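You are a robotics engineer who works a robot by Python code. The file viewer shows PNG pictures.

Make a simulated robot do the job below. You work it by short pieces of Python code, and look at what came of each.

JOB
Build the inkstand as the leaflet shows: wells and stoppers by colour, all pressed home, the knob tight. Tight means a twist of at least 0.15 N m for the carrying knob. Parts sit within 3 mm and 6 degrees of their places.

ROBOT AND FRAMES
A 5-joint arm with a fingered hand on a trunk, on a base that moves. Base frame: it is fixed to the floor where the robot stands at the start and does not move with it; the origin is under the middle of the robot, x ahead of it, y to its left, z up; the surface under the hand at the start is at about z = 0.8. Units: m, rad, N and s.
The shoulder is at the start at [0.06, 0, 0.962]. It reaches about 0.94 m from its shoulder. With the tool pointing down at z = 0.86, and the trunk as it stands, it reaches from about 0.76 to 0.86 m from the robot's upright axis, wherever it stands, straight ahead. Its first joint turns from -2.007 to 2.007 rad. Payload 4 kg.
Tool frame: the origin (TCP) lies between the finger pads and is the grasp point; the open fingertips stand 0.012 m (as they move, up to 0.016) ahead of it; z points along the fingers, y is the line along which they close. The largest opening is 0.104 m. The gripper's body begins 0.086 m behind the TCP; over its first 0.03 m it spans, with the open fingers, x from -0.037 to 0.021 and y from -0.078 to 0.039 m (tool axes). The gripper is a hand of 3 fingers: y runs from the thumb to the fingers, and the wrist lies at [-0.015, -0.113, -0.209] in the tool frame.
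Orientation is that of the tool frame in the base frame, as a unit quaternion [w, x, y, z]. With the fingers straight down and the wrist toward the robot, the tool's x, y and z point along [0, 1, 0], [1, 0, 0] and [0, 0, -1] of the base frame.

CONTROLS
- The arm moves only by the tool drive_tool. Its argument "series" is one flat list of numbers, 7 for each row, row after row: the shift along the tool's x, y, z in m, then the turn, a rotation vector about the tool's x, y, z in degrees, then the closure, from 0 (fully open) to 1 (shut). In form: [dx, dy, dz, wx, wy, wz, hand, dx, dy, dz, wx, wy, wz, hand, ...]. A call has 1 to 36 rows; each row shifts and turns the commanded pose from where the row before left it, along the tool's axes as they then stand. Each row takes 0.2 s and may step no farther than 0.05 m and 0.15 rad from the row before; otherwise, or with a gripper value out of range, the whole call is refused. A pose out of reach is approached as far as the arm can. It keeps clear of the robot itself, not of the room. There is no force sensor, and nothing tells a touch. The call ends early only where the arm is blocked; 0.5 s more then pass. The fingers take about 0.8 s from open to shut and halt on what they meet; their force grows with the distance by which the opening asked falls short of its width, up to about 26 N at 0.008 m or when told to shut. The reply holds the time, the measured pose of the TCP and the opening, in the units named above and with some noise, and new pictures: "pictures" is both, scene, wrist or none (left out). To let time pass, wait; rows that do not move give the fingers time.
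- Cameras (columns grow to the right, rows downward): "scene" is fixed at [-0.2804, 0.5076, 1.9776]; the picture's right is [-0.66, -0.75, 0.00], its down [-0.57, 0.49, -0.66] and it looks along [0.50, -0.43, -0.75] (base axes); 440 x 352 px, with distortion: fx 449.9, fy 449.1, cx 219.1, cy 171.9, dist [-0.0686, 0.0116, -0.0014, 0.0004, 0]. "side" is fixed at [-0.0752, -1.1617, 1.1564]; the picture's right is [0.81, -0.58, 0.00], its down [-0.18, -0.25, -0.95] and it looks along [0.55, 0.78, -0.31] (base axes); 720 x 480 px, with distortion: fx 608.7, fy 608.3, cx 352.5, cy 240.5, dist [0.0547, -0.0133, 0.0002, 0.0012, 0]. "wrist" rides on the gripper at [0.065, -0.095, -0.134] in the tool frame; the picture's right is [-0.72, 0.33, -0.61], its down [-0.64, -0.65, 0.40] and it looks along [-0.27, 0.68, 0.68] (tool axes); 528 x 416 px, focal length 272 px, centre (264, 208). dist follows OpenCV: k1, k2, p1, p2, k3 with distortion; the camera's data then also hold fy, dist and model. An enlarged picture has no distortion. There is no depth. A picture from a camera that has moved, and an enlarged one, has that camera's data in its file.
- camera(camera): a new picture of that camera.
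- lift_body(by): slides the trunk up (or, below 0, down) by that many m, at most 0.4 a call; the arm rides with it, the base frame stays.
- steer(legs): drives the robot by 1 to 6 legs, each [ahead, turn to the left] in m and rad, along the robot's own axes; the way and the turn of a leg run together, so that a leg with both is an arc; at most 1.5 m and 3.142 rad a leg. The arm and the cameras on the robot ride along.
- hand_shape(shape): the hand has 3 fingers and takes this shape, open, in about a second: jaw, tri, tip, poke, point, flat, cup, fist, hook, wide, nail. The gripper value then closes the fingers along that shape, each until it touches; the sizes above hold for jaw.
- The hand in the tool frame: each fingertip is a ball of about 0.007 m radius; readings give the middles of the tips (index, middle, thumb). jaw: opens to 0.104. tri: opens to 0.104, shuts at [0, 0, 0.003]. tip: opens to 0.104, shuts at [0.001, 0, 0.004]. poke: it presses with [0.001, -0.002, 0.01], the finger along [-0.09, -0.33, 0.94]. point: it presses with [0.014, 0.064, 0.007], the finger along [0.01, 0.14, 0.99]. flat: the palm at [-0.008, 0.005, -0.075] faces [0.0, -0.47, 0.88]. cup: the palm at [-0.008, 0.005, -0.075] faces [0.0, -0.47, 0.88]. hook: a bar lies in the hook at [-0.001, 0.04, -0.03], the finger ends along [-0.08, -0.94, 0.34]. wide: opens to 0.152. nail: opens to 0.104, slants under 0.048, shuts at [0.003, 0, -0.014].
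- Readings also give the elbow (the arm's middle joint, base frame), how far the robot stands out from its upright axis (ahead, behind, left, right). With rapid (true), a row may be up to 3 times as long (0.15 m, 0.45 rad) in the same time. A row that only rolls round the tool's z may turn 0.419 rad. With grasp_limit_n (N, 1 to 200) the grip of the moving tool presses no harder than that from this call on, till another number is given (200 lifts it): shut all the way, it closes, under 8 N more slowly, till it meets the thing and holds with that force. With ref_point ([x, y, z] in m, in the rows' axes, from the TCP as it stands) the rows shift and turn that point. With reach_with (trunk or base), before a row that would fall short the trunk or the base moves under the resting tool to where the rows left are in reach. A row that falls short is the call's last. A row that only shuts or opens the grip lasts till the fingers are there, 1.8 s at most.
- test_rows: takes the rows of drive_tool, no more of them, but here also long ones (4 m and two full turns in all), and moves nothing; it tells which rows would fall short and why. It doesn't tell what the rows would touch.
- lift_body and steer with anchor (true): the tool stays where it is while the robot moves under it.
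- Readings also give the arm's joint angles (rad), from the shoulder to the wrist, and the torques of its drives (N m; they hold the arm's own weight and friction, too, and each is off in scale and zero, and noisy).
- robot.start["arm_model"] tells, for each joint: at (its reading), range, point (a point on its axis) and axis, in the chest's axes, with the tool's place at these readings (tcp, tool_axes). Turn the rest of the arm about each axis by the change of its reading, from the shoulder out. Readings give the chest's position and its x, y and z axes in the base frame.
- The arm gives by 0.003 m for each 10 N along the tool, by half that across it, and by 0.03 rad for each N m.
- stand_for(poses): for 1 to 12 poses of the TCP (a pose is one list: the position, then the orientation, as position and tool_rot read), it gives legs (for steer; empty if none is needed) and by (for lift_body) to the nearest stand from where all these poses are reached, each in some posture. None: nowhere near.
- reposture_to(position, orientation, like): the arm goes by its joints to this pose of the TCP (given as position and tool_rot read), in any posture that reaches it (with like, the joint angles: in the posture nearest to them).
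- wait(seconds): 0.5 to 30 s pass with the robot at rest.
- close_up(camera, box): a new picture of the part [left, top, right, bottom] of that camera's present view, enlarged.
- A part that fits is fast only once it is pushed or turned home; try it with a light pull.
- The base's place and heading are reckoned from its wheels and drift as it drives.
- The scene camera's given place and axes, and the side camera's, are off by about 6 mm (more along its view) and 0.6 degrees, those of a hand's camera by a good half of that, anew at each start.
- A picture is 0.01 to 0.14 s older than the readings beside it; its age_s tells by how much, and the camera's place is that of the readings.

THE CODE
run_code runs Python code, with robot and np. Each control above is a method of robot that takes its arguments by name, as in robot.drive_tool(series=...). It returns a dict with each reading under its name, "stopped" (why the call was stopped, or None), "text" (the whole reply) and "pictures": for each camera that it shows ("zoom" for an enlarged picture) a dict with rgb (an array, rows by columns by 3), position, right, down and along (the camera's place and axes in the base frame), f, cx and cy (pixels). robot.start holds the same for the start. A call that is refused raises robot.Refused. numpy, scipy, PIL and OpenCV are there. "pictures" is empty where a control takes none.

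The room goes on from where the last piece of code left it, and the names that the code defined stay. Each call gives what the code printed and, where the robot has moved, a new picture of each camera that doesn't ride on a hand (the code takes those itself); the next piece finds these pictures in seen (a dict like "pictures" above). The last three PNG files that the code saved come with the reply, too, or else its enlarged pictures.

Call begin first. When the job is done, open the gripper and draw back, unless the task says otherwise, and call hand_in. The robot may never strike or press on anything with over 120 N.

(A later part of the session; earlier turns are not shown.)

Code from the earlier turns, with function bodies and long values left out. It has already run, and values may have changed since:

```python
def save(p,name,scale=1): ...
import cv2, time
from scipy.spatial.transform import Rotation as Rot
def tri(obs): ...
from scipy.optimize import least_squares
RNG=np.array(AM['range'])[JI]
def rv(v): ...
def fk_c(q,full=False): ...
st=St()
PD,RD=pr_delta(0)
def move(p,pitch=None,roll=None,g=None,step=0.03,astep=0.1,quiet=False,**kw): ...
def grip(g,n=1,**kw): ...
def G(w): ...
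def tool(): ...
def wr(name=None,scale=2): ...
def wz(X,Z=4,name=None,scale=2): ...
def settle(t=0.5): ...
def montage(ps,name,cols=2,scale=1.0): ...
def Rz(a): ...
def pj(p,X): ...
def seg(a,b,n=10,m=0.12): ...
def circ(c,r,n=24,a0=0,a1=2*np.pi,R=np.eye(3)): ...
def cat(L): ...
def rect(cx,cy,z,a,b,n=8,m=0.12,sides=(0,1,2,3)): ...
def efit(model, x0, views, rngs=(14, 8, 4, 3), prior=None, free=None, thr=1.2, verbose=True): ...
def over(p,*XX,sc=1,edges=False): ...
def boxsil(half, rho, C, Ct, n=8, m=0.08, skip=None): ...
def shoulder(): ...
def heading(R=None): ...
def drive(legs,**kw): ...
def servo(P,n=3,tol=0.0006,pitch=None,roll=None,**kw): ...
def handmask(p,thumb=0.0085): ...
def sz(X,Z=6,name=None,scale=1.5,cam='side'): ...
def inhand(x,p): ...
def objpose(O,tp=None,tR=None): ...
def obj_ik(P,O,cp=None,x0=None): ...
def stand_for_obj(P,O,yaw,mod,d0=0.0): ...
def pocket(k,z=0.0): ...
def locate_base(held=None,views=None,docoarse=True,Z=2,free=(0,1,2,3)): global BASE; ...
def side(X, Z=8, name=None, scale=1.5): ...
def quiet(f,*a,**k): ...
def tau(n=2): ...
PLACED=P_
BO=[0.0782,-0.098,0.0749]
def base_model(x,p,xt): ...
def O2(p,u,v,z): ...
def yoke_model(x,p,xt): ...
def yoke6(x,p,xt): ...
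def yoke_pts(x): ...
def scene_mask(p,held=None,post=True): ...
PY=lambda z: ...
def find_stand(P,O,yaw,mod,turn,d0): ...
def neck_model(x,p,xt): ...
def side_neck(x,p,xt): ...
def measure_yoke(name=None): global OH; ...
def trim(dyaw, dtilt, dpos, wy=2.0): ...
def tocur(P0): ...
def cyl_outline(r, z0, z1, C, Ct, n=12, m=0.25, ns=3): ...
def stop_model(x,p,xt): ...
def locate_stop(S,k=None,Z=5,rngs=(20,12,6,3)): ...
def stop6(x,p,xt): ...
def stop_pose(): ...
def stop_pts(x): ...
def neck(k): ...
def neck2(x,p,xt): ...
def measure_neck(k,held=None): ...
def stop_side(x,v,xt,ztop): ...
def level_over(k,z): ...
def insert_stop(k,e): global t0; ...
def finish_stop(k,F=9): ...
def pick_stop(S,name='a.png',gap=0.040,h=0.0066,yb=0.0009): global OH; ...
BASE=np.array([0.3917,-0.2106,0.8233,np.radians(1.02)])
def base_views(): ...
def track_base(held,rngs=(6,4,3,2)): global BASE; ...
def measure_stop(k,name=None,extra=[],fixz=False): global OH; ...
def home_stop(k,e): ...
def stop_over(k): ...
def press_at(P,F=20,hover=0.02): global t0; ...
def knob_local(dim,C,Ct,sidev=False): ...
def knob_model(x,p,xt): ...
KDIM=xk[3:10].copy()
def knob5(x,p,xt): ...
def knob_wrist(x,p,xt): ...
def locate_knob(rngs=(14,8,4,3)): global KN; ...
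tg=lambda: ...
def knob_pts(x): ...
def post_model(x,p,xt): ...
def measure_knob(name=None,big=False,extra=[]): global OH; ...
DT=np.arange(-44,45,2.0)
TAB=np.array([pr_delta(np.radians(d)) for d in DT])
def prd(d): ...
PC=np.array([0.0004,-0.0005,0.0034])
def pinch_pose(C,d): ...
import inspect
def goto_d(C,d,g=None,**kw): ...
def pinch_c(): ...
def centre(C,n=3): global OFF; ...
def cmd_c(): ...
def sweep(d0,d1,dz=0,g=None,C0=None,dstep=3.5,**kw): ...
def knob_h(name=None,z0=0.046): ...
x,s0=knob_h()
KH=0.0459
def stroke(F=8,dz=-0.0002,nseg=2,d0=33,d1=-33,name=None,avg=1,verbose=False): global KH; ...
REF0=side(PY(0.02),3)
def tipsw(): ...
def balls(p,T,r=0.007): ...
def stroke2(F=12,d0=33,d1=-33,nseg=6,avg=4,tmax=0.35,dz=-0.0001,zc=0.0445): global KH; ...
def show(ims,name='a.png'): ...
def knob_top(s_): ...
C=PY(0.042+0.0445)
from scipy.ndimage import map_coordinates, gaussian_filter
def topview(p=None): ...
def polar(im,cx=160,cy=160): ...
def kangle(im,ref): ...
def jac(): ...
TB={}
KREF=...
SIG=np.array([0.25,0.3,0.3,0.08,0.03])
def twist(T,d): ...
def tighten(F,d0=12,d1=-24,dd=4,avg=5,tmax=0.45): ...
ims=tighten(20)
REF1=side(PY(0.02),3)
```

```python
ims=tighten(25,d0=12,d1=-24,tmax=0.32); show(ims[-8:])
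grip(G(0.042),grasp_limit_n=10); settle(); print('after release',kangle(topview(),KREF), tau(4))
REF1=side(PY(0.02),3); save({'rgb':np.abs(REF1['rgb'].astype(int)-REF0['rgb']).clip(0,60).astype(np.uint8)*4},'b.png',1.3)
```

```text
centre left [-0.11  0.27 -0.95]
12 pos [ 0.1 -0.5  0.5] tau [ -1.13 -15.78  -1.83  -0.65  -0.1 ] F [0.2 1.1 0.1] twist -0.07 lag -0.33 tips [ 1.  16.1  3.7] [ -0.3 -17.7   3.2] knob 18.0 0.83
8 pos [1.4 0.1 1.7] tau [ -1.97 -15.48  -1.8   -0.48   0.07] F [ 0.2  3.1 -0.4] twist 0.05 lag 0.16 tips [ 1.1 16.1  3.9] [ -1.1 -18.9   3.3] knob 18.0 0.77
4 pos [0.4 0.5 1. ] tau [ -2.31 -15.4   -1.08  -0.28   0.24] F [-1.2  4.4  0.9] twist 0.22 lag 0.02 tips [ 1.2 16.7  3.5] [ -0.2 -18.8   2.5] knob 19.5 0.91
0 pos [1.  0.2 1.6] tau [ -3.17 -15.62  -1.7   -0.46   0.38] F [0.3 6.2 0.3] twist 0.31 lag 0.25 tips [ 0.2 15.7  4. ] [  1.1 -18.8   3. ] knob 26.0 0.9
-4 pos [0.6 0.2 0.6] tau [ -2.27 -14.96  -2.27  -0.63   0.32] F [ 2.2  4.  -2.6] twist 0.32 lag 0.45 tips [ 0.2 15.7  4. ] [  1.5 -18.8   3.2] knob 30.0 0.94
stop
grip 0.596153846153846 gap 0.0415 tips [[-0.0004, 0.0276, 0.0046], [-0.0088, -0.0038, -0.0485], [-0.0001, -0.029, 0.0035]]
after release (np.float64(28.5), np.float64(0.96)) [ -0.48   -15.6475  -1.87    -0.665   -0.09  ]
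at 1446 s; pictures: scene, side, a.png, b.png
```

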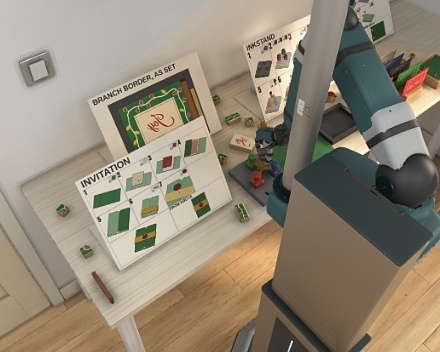

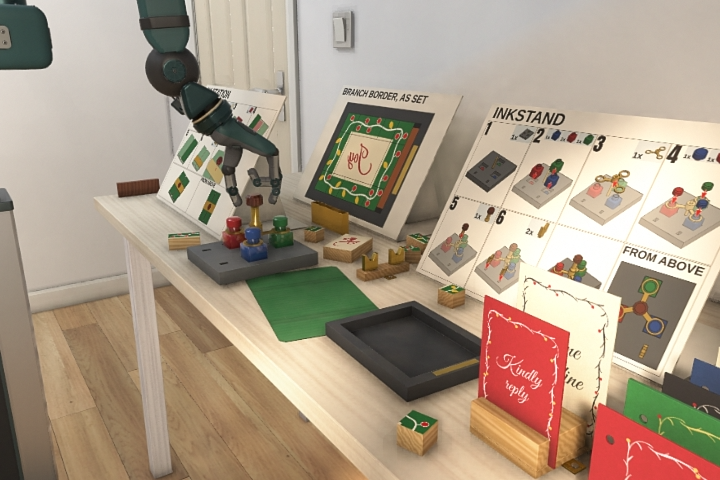

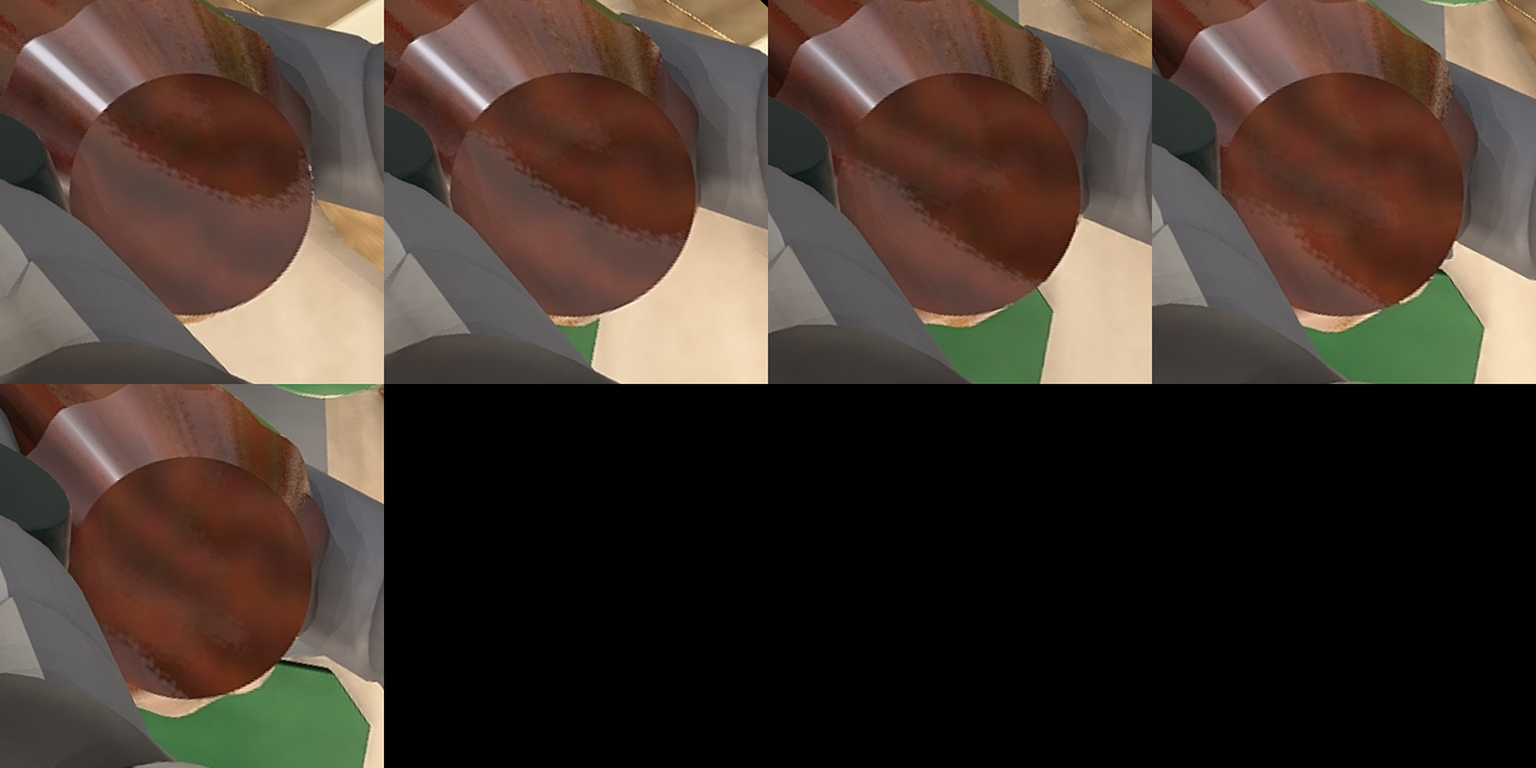

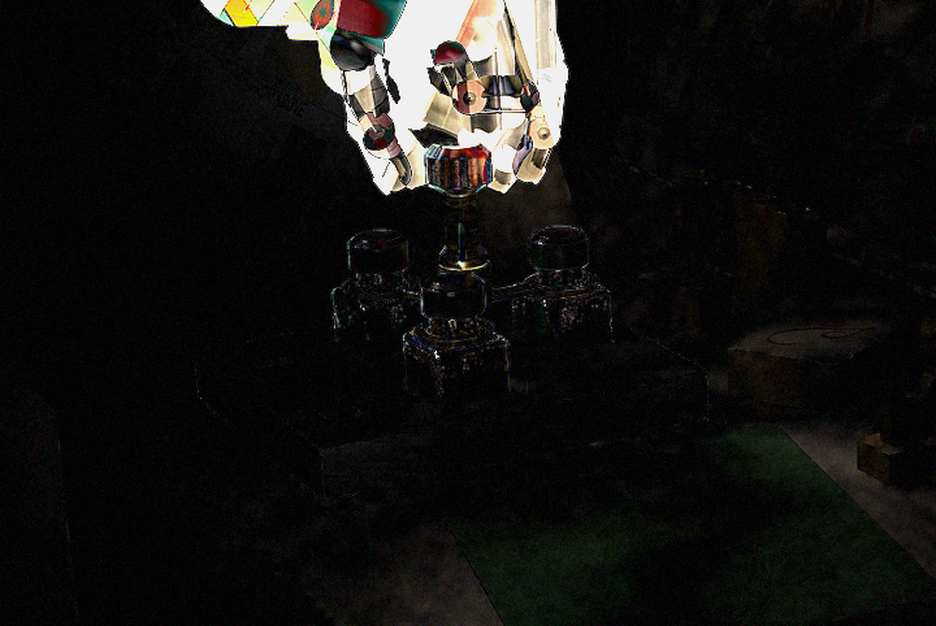

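```python
sweep(-4,0); move(st.pc+[0,0,0.09],PD,RD,step=0.02)
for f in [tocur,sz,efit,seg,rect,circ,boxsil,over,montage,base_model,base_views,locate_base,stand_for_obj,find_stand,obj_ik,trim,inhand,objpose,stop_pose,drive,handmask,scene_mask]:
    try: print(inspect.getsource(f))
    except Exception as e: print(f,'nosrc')
r=robot.close_up(camera='side',box=[460,215,720,400]); save(r['pictures']['zoom'],'a.png',1.7)
s_=sz(np.array([0.511,-0.428,0.83]),9); save(s_,'b.png',1.6)
```

```text
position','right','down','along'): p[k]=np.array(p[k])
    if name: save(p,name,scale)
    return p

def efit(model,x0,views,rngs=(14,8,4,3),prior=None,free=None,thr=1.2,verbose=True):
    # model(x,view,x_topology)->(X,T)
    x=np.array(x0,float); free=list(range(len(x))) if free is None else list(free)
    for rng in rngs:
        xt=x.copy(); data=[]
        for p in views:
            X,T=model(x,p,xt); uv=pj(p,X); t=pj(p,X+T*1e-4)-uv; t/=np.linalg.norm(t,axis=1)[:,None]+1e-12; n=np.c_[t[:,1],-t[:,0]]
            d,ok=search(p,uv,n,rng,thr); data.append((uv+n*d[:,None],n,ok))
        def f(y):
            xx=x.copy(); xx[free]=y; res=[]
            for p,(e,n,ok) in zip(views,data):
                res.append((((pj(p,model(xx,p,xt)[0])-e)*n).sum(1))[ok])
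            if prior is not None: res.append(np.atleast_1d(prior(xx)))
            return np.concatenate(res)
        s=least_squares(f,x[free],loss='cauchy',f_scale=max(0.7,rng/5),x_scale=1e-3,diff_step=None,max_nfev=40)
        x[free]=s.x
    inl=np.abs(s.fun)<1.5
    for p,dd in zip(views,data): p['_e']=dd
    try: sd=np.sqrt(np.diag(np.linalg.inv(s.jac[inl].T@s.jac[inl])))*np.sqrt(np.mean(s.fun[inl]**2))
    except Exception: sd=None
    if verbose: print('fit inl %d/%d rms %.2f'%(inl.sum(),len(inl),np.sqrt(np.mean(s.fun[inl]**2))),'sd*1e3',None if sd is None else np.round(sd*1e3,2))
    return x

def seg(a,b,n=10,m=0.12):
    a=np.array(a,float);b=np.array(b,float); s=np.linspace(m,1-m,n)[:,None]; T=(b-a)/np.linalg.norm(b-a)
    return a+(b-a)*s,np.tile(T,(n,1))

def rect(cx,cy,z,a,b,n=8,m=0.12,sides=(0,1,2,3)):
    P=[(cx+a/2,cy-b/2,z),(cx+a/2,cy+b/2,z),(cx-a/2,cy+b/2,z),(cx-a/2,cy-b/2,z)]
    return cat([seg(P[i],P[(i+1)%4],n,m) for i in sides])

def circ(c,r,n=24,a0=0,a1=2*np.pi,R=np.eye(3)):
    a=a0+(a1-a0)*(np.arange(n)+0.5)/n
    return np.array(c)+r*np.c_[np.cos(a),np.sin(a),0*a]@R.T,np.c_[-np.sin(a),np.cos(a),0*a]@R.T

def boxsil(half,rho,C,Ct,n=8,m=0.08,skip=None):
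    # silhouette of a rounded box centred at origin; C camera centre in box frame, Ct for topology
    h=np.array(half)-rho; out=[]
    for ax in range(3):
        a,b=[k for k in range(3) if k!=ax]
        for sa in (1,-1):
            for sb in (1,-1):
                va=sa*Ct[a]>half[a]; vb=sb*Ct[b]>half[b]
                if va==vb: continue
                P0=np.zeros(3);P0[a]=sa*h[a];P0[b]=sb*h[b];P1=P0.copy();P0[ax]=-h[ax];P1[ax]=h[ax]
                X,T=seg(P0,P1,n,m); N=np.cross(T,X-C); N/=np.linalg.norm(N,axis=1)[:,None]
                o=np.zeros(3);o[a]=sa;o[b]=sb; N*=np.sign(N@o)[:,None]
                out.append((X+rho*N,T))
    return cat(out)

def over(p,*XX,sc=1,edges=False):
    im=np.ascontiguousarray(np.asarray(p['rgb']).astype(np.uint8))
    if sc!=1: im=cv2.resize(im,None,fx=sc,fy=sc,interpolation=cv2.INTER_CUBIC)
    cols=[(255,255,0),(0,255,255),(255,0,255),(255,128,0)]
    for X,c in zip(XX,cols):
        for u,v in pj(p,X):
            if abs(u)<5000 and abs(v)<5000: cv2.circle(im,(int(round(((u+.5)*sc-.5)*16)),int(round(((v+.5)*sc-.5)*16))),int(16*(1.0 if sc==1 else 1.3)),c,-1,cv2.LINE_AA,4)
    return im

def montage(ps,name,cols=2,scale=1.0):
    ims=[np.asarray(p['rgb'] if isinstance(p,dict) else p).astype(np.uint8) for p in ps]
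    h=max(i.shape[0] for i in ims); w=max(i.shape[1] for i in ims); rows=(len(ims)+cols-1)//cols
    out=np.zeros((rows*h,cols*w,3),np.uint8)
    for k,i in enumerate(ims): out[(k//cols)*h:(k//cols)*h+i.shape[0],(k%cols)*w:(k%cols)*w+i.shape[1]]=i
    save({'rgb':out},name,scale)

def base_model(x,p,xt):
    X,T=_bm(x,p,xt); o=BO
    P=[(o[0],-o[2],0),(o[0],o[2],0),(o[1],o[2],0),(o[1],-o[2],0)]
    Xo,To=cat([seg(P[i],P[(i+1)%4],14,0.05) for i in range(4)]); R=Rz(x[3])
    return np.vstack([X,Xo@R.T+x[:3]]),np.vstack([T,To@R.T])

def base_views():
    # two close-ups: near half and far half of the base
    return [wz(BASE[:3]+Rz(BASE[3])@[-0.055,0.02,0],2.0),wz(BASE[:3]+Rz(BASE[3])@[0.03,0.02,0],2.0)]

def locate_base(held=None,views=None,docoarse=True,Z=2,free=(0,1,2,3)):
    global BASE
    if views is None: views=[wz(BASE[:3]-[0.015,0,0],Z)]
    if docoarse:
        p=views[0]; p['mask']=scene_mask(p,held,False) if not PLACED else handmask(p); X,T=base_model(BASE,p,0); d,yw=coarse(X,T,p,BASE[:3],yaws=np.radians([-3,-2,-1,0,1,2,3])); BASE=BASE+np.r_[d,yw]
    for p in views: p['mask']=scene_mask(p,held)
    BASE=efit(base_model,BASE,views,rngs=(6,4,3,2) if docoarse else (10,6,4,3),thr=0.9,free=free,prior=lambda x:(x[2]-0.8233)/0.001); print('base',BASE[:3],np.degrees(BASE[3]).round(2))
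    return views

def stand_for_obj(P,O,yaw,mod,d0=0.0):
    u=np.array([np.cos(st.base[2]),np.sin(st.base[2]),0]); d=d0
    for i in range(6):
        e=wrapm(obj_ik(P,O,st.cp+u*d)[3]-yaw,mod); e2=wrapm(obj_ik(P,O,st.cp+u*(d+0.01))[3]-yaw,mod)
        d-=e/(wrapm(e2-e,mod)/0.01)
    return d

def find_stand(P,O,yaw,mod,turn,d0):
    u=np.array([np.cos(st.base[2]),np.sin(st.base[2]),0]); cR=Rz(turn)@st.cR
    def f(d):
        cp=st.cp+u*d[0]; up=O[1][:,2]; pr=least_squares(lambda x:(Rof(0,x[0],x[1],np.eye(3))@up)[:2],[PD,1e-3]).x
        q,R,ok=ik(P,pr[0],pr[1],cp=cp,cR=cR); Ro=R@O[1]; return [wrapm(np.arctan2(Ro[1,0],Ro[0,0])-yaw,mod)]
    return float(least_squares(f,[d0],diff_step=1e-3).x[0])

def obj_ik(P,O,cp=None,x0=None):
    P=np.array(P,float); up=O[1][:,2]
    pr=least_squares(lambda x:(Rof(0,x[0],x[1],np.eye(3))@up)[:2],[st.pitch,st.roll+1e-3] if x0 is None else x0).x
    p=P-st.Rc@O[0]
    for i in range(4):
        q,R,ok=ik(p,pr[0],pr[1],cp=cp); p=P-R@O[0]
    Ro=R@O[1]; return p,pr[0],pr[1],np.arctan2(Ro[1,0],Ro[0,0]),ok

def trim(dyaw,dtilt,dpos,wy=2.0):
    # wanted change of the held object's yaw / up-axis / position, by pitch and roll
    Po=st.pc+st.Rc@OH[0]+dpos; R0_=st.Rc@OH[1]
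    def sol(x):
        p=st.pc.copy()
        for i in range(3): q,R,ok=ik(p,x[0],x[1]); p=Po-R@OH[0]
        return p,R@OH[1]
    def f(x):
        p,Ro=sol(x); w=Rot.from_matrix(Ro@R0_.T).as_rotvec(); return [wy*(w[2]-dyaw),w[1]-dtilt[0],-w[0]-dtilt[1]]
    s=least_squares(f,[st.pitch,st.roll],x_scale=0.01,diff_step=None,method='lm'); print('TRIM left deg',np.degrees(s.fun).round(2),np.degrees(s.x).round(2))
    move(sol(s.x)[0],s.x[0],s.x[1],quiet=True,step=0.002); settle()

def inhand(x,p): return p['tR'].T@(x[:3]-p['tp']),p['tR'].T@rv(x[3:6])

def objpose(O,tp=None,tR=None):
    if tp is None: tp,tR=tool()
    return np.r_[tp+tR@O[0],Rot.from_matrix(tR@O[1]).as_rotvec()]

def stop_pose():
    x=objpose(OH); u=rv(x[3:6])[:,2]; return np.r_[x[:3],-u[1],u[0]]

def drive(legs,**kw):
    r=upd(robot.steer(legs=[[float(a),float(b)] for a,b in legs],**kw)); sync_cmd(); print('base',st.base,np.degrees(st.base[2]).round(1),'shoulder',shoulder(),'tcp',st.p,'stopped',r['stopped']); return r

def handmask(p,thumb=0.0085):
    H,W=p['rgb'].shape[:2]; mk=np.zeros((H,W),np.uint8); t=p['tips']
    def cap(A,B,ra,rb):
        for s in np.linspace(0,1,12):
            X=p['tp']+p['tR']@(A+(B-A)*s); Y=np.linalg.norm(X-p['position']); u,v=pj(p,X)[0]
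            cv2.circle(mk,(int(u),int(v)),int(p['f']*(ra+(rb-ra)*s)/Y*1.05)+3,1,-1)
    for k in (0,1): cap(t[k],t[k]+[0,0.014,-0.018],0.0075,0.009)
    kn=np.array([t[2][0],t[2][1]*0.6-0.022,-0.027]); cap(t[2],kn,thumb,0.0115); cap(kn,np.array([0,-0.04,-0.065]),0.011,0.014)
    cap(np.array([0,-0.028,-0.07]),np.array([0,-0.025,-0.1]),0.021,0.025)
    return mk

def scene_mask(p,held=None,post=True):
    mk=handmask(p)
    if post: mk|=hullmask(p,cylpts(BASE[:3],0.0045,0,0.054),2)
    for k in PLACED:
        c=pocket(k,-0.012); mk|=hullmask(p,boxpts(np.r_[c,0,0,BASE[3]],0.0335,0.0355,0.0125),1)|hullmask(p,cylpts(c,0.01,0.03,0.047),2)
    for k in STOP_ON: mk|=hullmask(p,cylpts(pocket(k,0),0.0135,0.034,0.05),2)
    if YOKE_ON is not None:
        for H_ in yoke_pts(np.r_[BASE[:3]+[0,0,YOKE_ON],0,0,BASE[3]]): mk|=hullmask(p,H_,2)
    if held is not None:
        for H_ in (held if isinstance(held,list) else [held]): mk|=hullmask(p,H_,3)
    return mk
at 1449 s; pictures: scene, side, a.png, b.png
```

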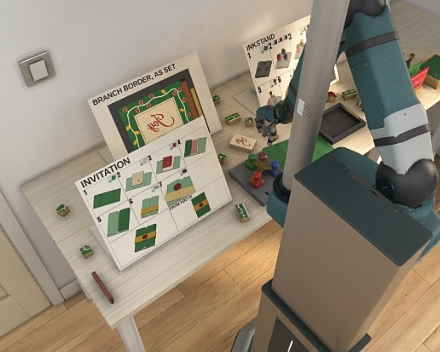

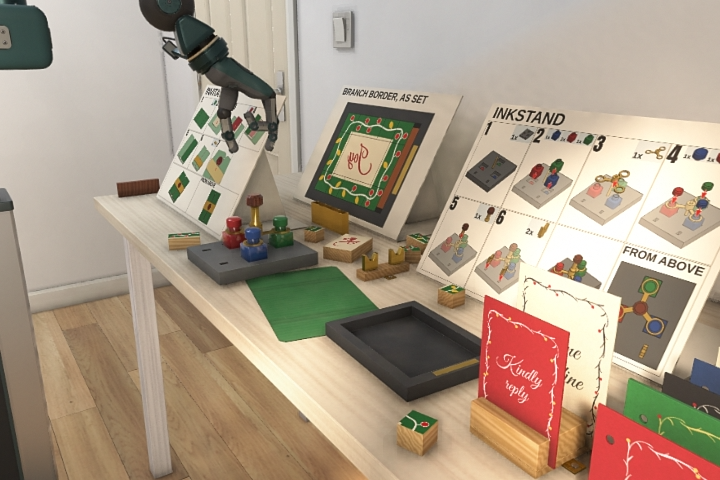

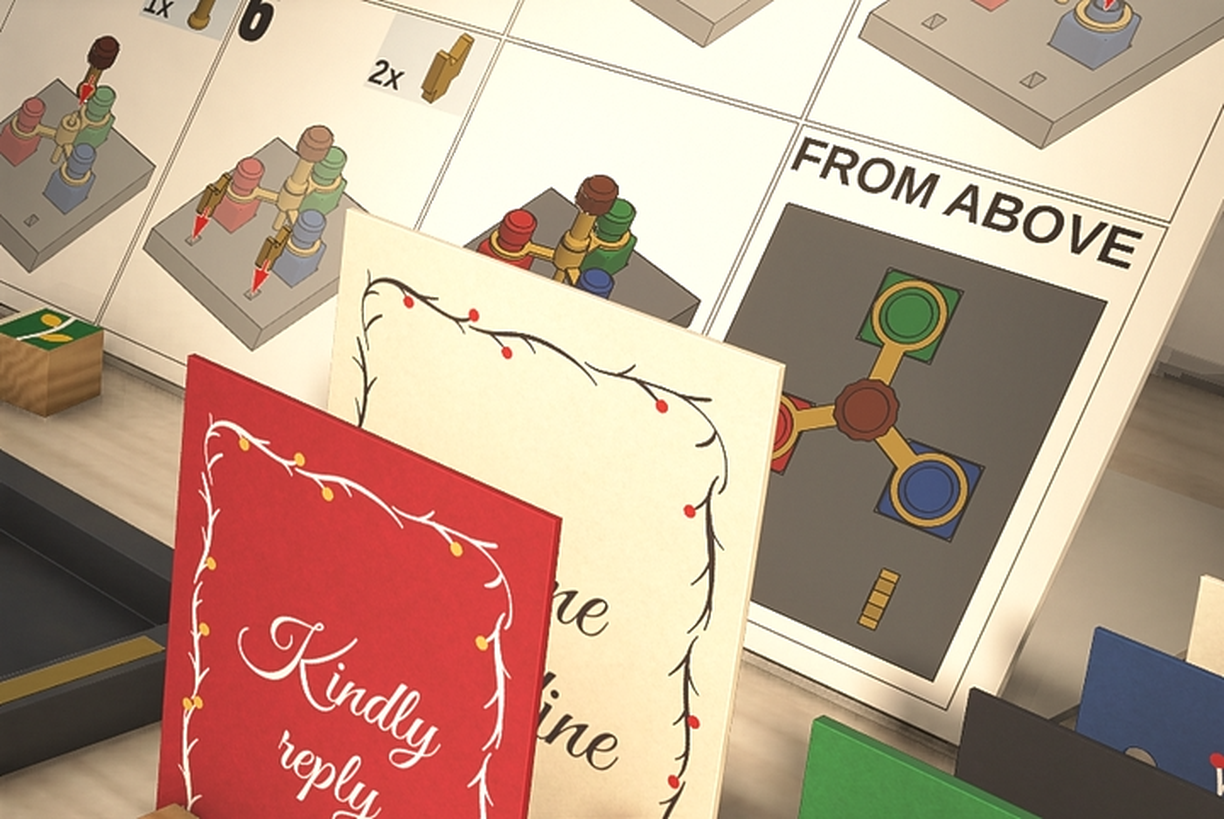

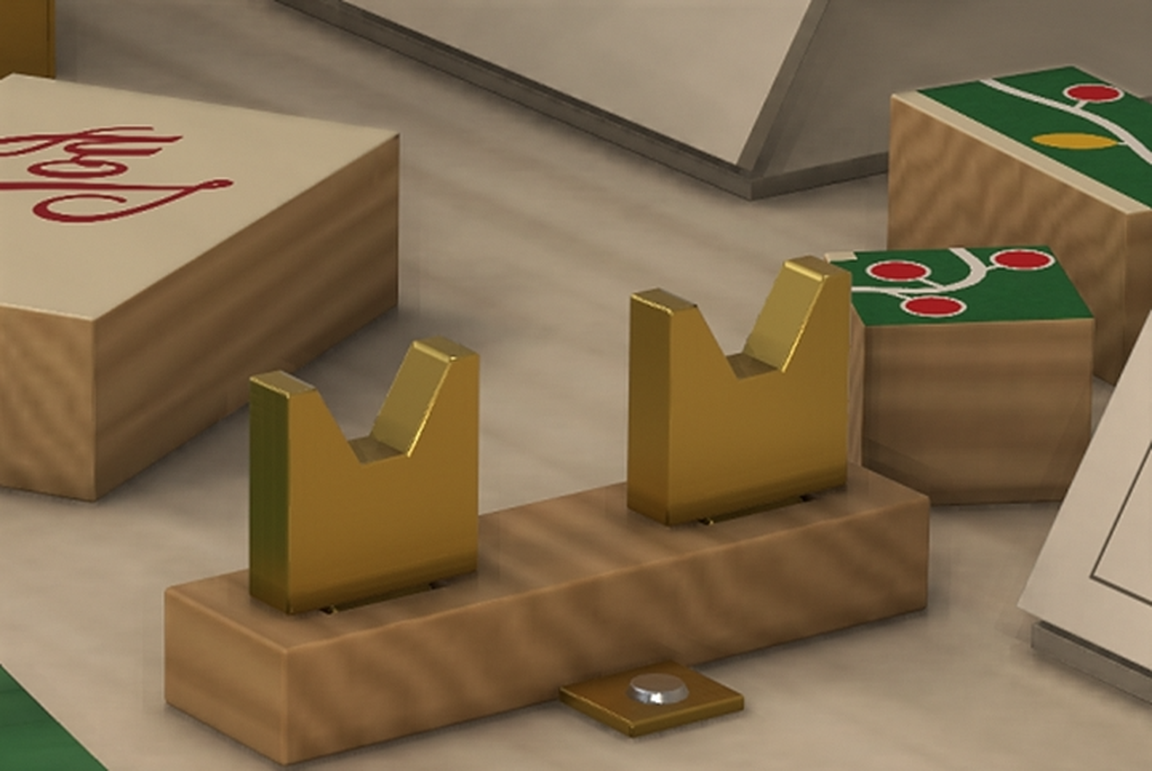

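```python
for k in PLACED: print(k,((Rz(BASE[3]).T@(pocket(k,0)-BASE[:3]))*1e3).round(1))
print(RNG, BO, shoulder())
sh=shoulder(); psi=np.radians(-27)
move([0.40,-0.2,1.04],PD,RD,quiet=True)
move([sh[0]+0.47*np.cos(psi),sh[1]+0.47*np.sin(psi),1.02],PD,RD,G(0.028)); settle()
tp,tR=tool(); s_=side(tp+tR@[0,0,-0.03],4.5)
def grid(s_,tp,tR,x=0.0):
    im=cv2.resize(np.ascontiguousarray(s_['rgb']),None,fx=2,fy=2,interpolation=cv2.INTER_CUBIC)
    for y in np.arange(-0.06,0.061,0.01):
        uv=pj(s_,np.array([tp+tR@[x,y,-0.08],tp+tR@[x,y,0.02]]))*2+0.5; cv2.line(im,tuple(uv[0].astype(int)),tuple(uv[1].astype(int)),(255,255,0),1); cv2.putText(im,str(int(round(y*1e3))),tuple((uv[1]+[-12,18]).astype(int)),0,0.55,(255,0,0),2)
    for z in np.arange(-0.08,0.021,0.01):
        uv=pj(s_,np.array([tp+tR@[x,-0.06,z],tp+tR@[x,0.06,z]]))*2+0.5; cv2.line(im,tuple(uv[0].astype(int)),tuple(uv[1].astype(int)),(255,255,0),1); cv2.putText(im,str(int(round(z*1e3))),tuple((uv[1]+[5,5]).astype(int)),0,0.55,(255,0,0),2)
    return im
save({'rgb':grid(s_,tp,tR)[:,200:1250]},'a.png',1); print(st.tips,st.gap)
RP=[tocur(np.array([0.485,-0.427,0.813])),tocur(np.array([0.538,-0.429,0.813]))]; print(RP)
w1=wr('b.png')
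```

```text
b [-23.  -39.8   0. ]
r [-23.   39.8   0. ]
g [46. -0.  0.]
[[-1.9548  1.9548]
 [-0.3142  2.7053]
 [ 0.0349  2.5656]
 [-2.0071  2.0071]
 [-3.002   3.002 ]] [0.0782, -0.098, 0.0749] [-0.0717 -0.1254  1.3073]
 tool [ 0.3471 -0.3464  1.0253] err mm [ 0.  -7.6  5.3] rot [-0.36  0.43 -0.02] gap 0.0296 q [-1.012  0.609  2.246 -0.356 -0.016] tau [ -0.17 -13.63  -3.6   -0.69  -0.1 ] t 1451.0
[[-0.0006  0.0214  0.004 ]
 [-0.008  -0.0038 -0.0475]
 [-0.0002 -0.0211  0.0029]] 0.0296
[array([ 0.5313, -0.3605,  0.8116]), array([ 0.5843, -0.3582,  0.8116])]
at 1451 s; pictures: scene, side, a.png, b.png
```

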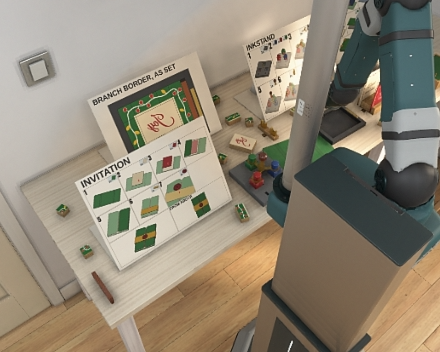

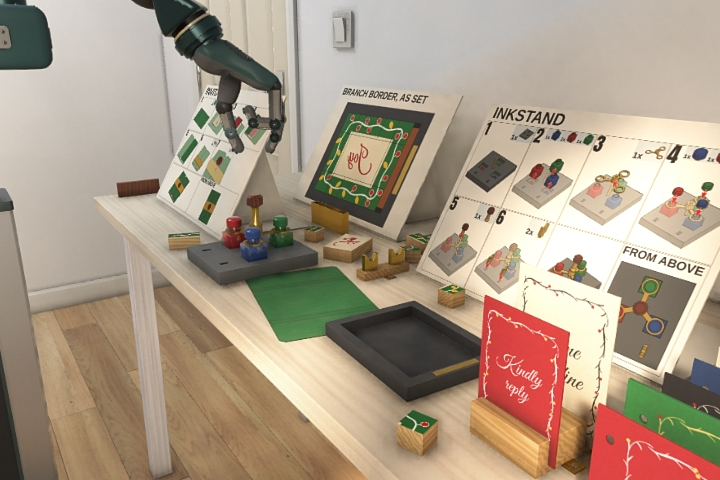

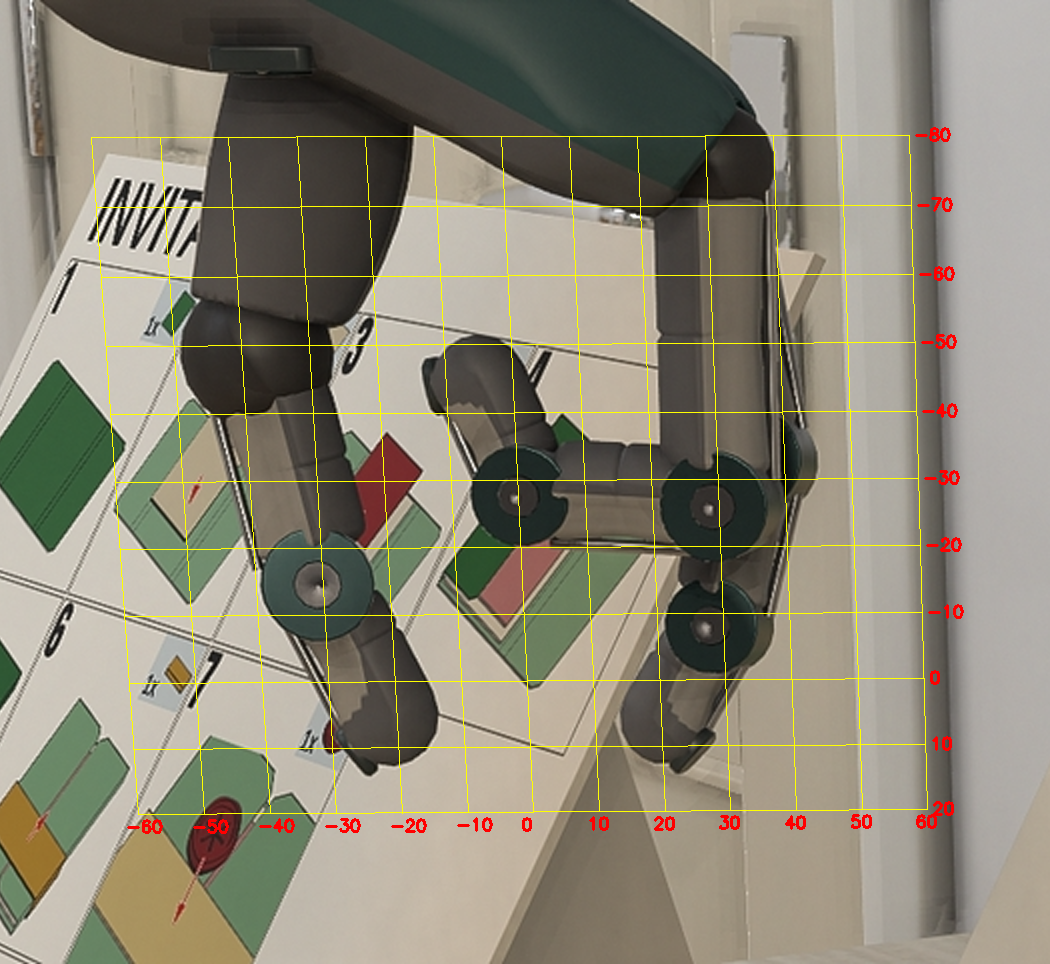

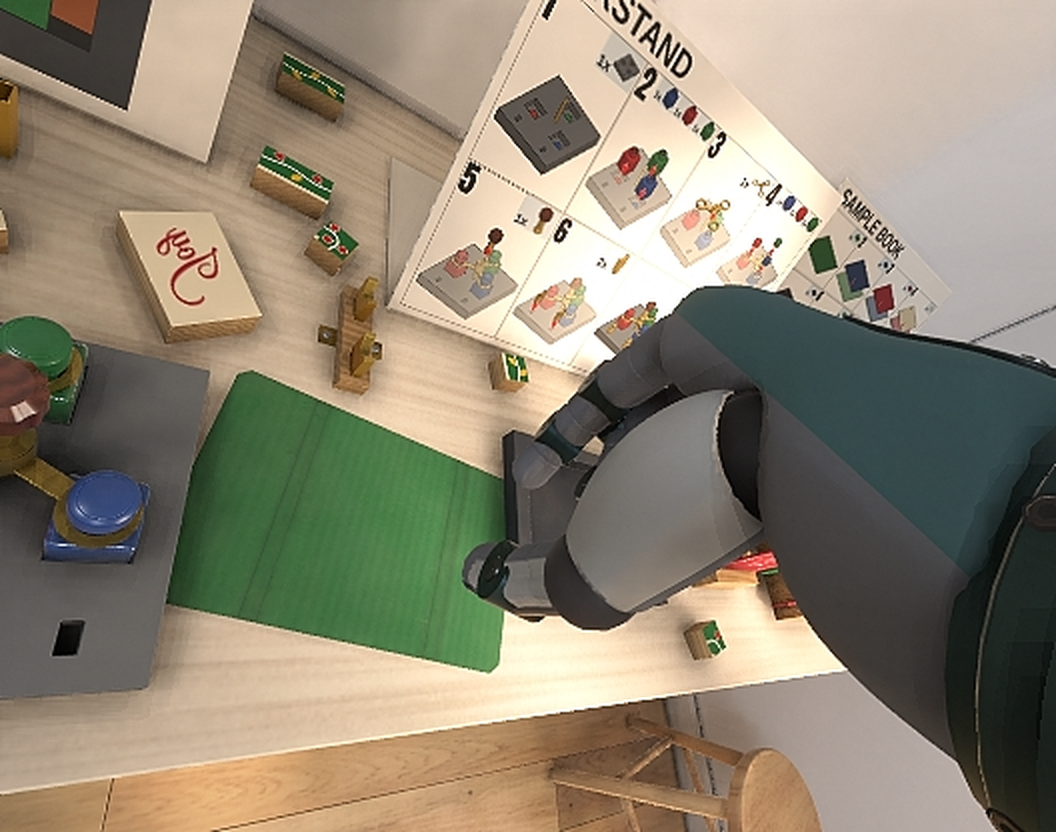

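```python
pi_,ro=prd(24)
move([0.45,-0.33,1.0],pi_,ro,G(0.036),quiet=True)
servo([0.52,-0.355,0.93]); settle()
print(np.degrees(heading(tool()[1])))
wA=wz((RP[0]+RP[1])/2+[0,0,0.012],3); sA=side((RP[0]+RP[1])/2+[0,0,0.012],9)
RD_=np.array([0.028,0.008,0.028,0.018,0.006,0.011])  # L,T,H,notch top width, notch floor width, notch depth
def rest_local(D,Ct,ten=None):
    L,T,H,a,b,dp=D[:6]
    prof=[(-L/2,0),(-L/2,H),(-a/2,H),(-b/2,H-dp),(b/2,H-dp),(a/2,H),(L/2,H),(L/2,0)]
    sy=1 if Ct[1]>0 else -1; out=[]; n=len(prof)
    def vis(i):
        P,Q=np.array(prof[i%n]),np.array(prof[(i+1)%n]); d=Q-P; N=np.array([-d[1],d[0]])
        return N@(np.array([Ct[0],Ct[2]])-P)>0.02*np.linalg.norm(N)*np.linalg.norm(Ct)
    for i in range(n):
        P,Q=prof[i],prof[(i+1)%n]; ln=np.hypot(Q[0]-P[0],Q[1]-P[1]); k=[9,3,5,3,5,3,9,8][i]
        if i<7: out.append(seg((P[0],sy*T/2,P[1]),(Q[0],sy*T/2,Q[1]),k,0.15))
        if vis(i): out.append(seg((P[0],-sy*T/2,P[1]),(Q[0],-sy*T/2,Q[1]),k,0.15))
        if i in (1,2,5,6) or (i in(0,7) and (vis(i) or vis(i-1))): out.append(seg((P[0],-T/2,P[1]),(P[0],T/2,P[1]),3,0.2))
    out.append(seg((-L/2,sy*T/2,0),(-L/2+0.005,sy*T/2,0),3,0.2)); out.append(seg((L/2,sy*T/2,0),(L/2-0.005,sy*T/2,0),3,0.2))
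    return cat(out)
def rest_model(x,p,xt,D=None):
    D=RD_ if D is None else D
    R=rv(x[3:6]); Rt=rv(xt[3:6]); X,T=rest_local(D,Rt.T@(p['position']-xt[:3])); return X@R.T+x[:3],T@R.T
RX=[np.r_[P,0,0,0.04] for P in RP]
montage([over(wA,*[rest_model(x,wA,x)[0] for x in RX],sc=2)],'a.png',1); montage([over(sA,*[rest_model(x,sA,x)[0] for x in RX],sc=2)],'b.png',1)
```

```text
servo left mm [-0.2 -0.7  0.4] tool [ 0.5202 -0.3543  0.9296] head 3.89
3.887502196009542
at 1457 s; pictures: scene, side, a.png, b.png
```

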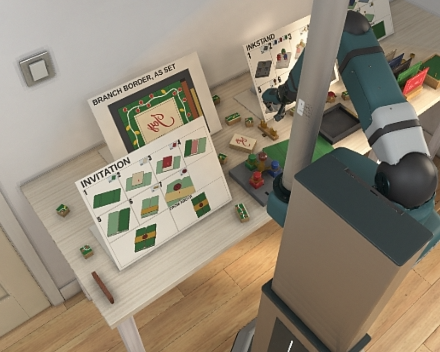

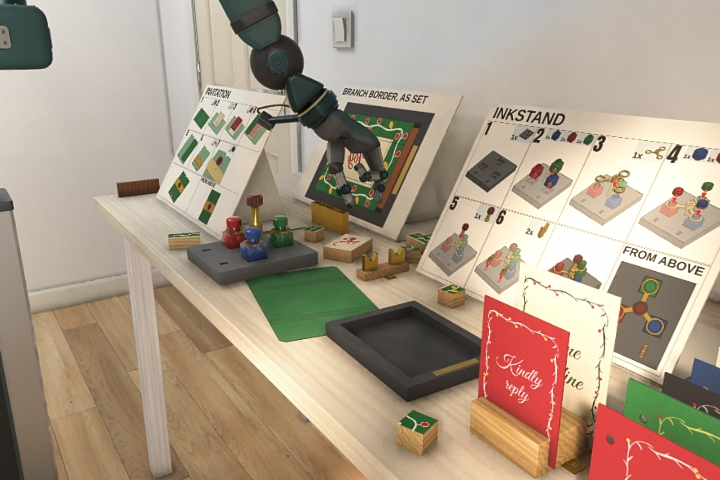

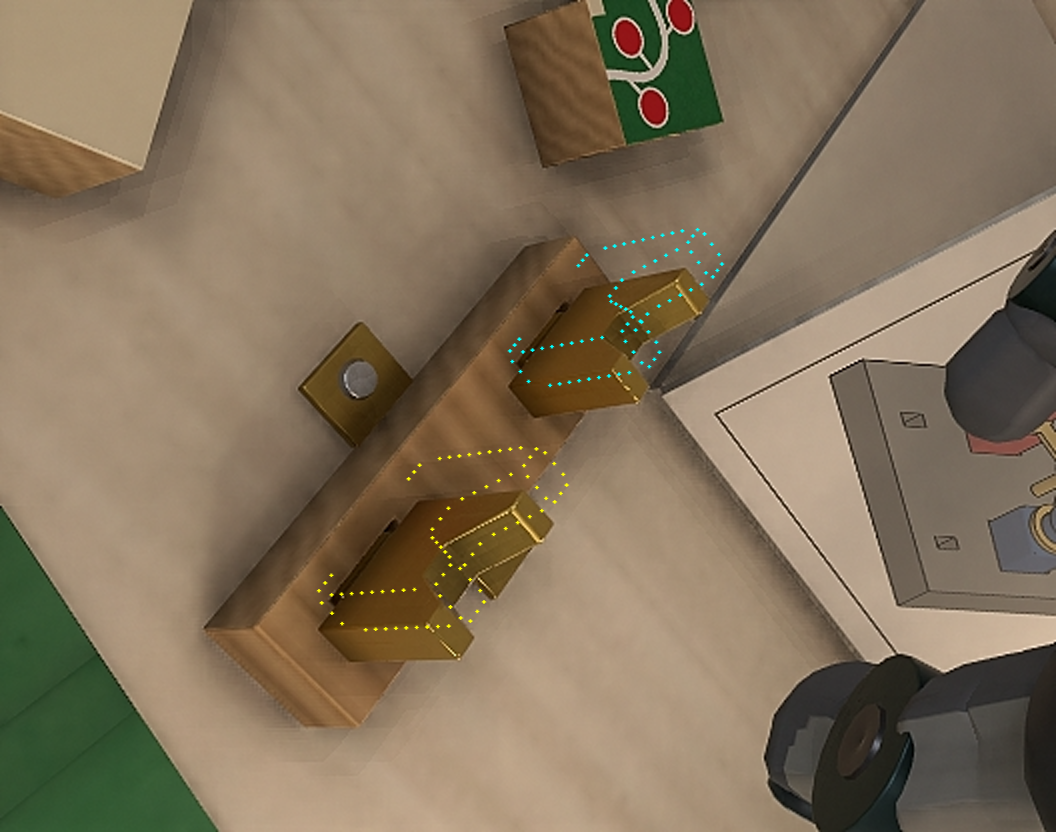

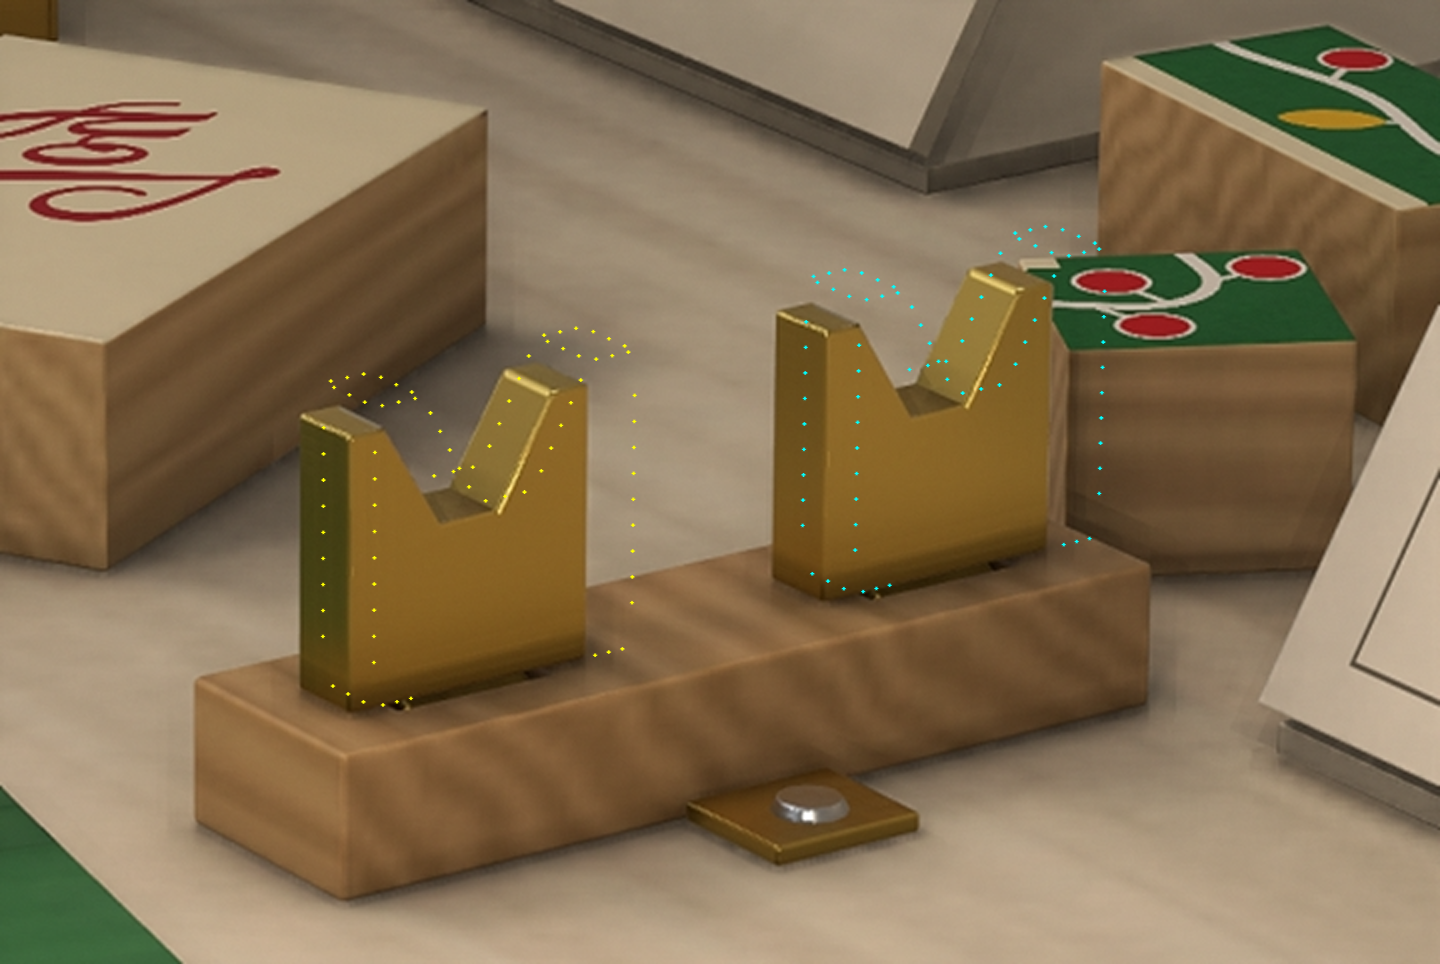

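```python
def corners(D):
    L,T,H,a,b,dp=D
    return dict(a=(-L/2,-T/2,H),b=(L/2,-T/2,H),c=(-L/2,-T/2,0),d=(L/2,-T/2,0),e=(-L/2,T/2,H),f=(-L/2,T/2,0),g=(-a/2,-T/2,H),h=(-b/2,-T/2,H-dp),i=(b/2,-T/2,H-dp),j=(a/2,-T/2,H),k=(L/2,T/2,H),l=(L/2,T/2,0))
obs=[(0,sA,dict(a=(350,440),b=(587,384),c=(350,710),d=(585,657),e=(301,414),f=(301,686),g=(385,432),h=(442,523),i=(498,511),j=(552,391))),
     (0,wA,dict(f=(319,628),c=(352,660),e=(428,627),a=(460,658),k=(524,491),b=(553,523),l=(417,502))),
     (1,sA,dict(a=(826,335),b=(1053,281),c=(823,599),d=(1049,548),e=(777,312),f=(773,577))),
     (1,wA,dict(f=(509,385),c=(536,417),a=(639,402),k=(686,268),b=(712,298)))]
def f(z):
    D=z[8:14]; res=[]
    for k,p,o in obs:
        x=z[4*k:4*k+4]; cs=corners(D)
        for n,uv in o.items(): res+=list(pj(p,(Rz(x[3])@cs[n]+x[:3])[None])[0]-(np.array(uv)-0.5)/2)
    return res
s=least_squares(f,np.r_[RP[0],0.04,RP[1],0.04,RD_]); z=s.x; print(z*1e3,np.sqrt(np.mean(s.fun**2)))
RD_=z[8:14].copy(); RX=[np.r_[z[4*k:4*k+3],0,0,z[4*k+3]] for k in (0,1)]
def m2(z,p,zt): return cat([rest_model(z[6*k:6*k+6],p,zt[6*k:6*k+6],z[12:18]) for k in (0,1)])
z=efit(m2,np.r_[RX[0],RX[1],RD_],[wA,sA],rngs=(4,3,2),thr=0.9); print(z[:3],np.degrees(z[3:6]),z[6:9],np.degrees(z[9:12]),z[12:]*1e3)
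RX=[z[:6].copy(),z[6:12].copy()]; RD_=z[12:].copy()
montage([over(wA,*[rest_model(x,wA,x)[0] for x in RX],sc=2)],'a.png',1); montage([over(sA,*[rest_model(x,sA,x)[0] for x in RX],sc=2)],'b.png',1)
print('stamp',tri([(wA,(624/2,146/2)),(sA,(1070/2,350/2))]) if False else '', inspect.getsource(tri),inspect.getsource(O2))
```

```text
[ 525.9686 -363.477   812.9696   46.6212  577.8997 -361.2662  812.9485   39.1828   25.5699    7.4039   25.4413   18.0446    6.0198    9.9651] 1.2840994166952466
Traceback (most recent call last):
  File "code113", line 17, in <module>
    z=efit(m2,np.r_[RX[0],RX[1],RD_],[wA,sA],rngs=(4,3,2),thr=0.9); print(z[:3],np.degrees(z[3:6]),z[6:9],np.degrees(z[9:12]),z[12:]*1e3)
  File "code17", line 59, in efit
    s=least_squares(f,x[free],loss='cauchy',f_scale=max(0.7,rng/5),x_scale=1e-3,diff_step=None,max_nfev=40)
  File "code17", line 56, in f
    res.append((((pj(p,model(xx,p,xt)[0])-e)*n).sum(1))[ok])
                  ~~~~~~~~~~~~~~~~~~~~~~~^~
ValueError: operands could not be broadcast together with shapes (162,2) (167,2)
at 1457 s; pictures: none, as the robot has not moved
```

```python
def rest_prof(D):
    L,T,H,a,b,dp=D[:6]; return [(-L/2,0),(-L/2,H),(-a/2,H),(-b/2,H-dp),(b/2,H-dp),(a/2,H),(L/2,H),(L/2,0)]
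def rest_local(D,Ct):
    L,T=D[:2]; prof=rest_prof(D); pt=rest_prof(RD_)
    sy=1 if Ct[1]>0 else -1; out=[]; n=len(prof)
    def vis(i):
        P,Q=np.array(pt[i%n]),np.array(pt[(i+1)%n]); d=Q-P; N=np.array([-d[1],d[0]])
        return N@(np.array([Ct[0],Ct[2]])-P)>0.02*np.linalg.norm(N)*np.linalg.norm(Ct)
    for i in range(n):
        P,Q=prof[i],prof[(i+1)%n]; k=[9,3,5,3,5,3,9,8][i]
        if i<7: out.append(seg((P[0],sy*T/2,P[1]),(Q[0],sy*T/2,Q[1]),k,0.15))
        if vis(i) and i<7: out.append(seg((P[0],-sy*T/2,P[1]),(Q[0],-sy*T/2,Q[1]),k,0.15))
        if i in (1,2,5,6) or (i in(0,7) and (vis(i) or vis(i-1))): out.append(seg((P[0],-T/2,P[1]),(P[0],T/2,P[1]),3,0.2))
    out.append(seg((-L/2,sy*T/2,0),(-L/2+0.005,sy*T/2,0),3,0.2)); out.append(seg((L/2,sy*T/2,0),(L/2-0.005,sy*T/2,0),3,0.2))
    return cat(out)
z=efit(m2,np.r_[RX[0],RX[1],RD_],[wA,sA],rngs=(4,3,2),thr=0.9); print(z[:3],np.degrees(z[3:6]),z[6:9],np.degrees(z[9:12]),z[12:]*1e3)
RX=[z[:6].copy(),z[6:12].copy()]; RD_=z[12:].copy()
montage([over(wA,*[rest_model(x,wA,x)[0] for x in RX],sc=2)],'a.png',1); montage([over(sA,*[rest_model(x,sA,x)[0] for x in RX],sc=2)],'b.png',1)
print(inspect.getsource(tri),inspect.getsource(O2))
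```

```text
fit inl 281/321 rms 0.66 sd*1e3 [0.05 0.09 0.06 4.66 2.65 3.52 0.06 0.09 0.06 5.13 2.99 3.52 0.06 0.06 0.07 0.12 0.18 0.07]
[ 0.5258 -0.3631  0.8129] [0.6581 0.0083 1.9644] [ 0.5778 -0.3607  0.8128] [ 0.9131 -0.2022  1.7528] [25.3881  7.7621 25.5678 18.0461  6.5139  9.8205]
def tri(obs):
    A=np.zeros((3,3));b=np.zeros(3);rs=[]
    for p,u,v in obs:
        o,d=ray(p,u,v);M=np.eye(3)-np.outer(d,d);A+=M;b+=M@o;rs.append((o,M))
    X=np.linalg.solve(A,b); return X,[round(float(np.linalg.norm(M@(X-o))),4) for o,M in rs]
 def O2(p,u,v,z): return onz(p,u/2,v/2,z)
at 1457 s; pictures: a.png, b.png
```

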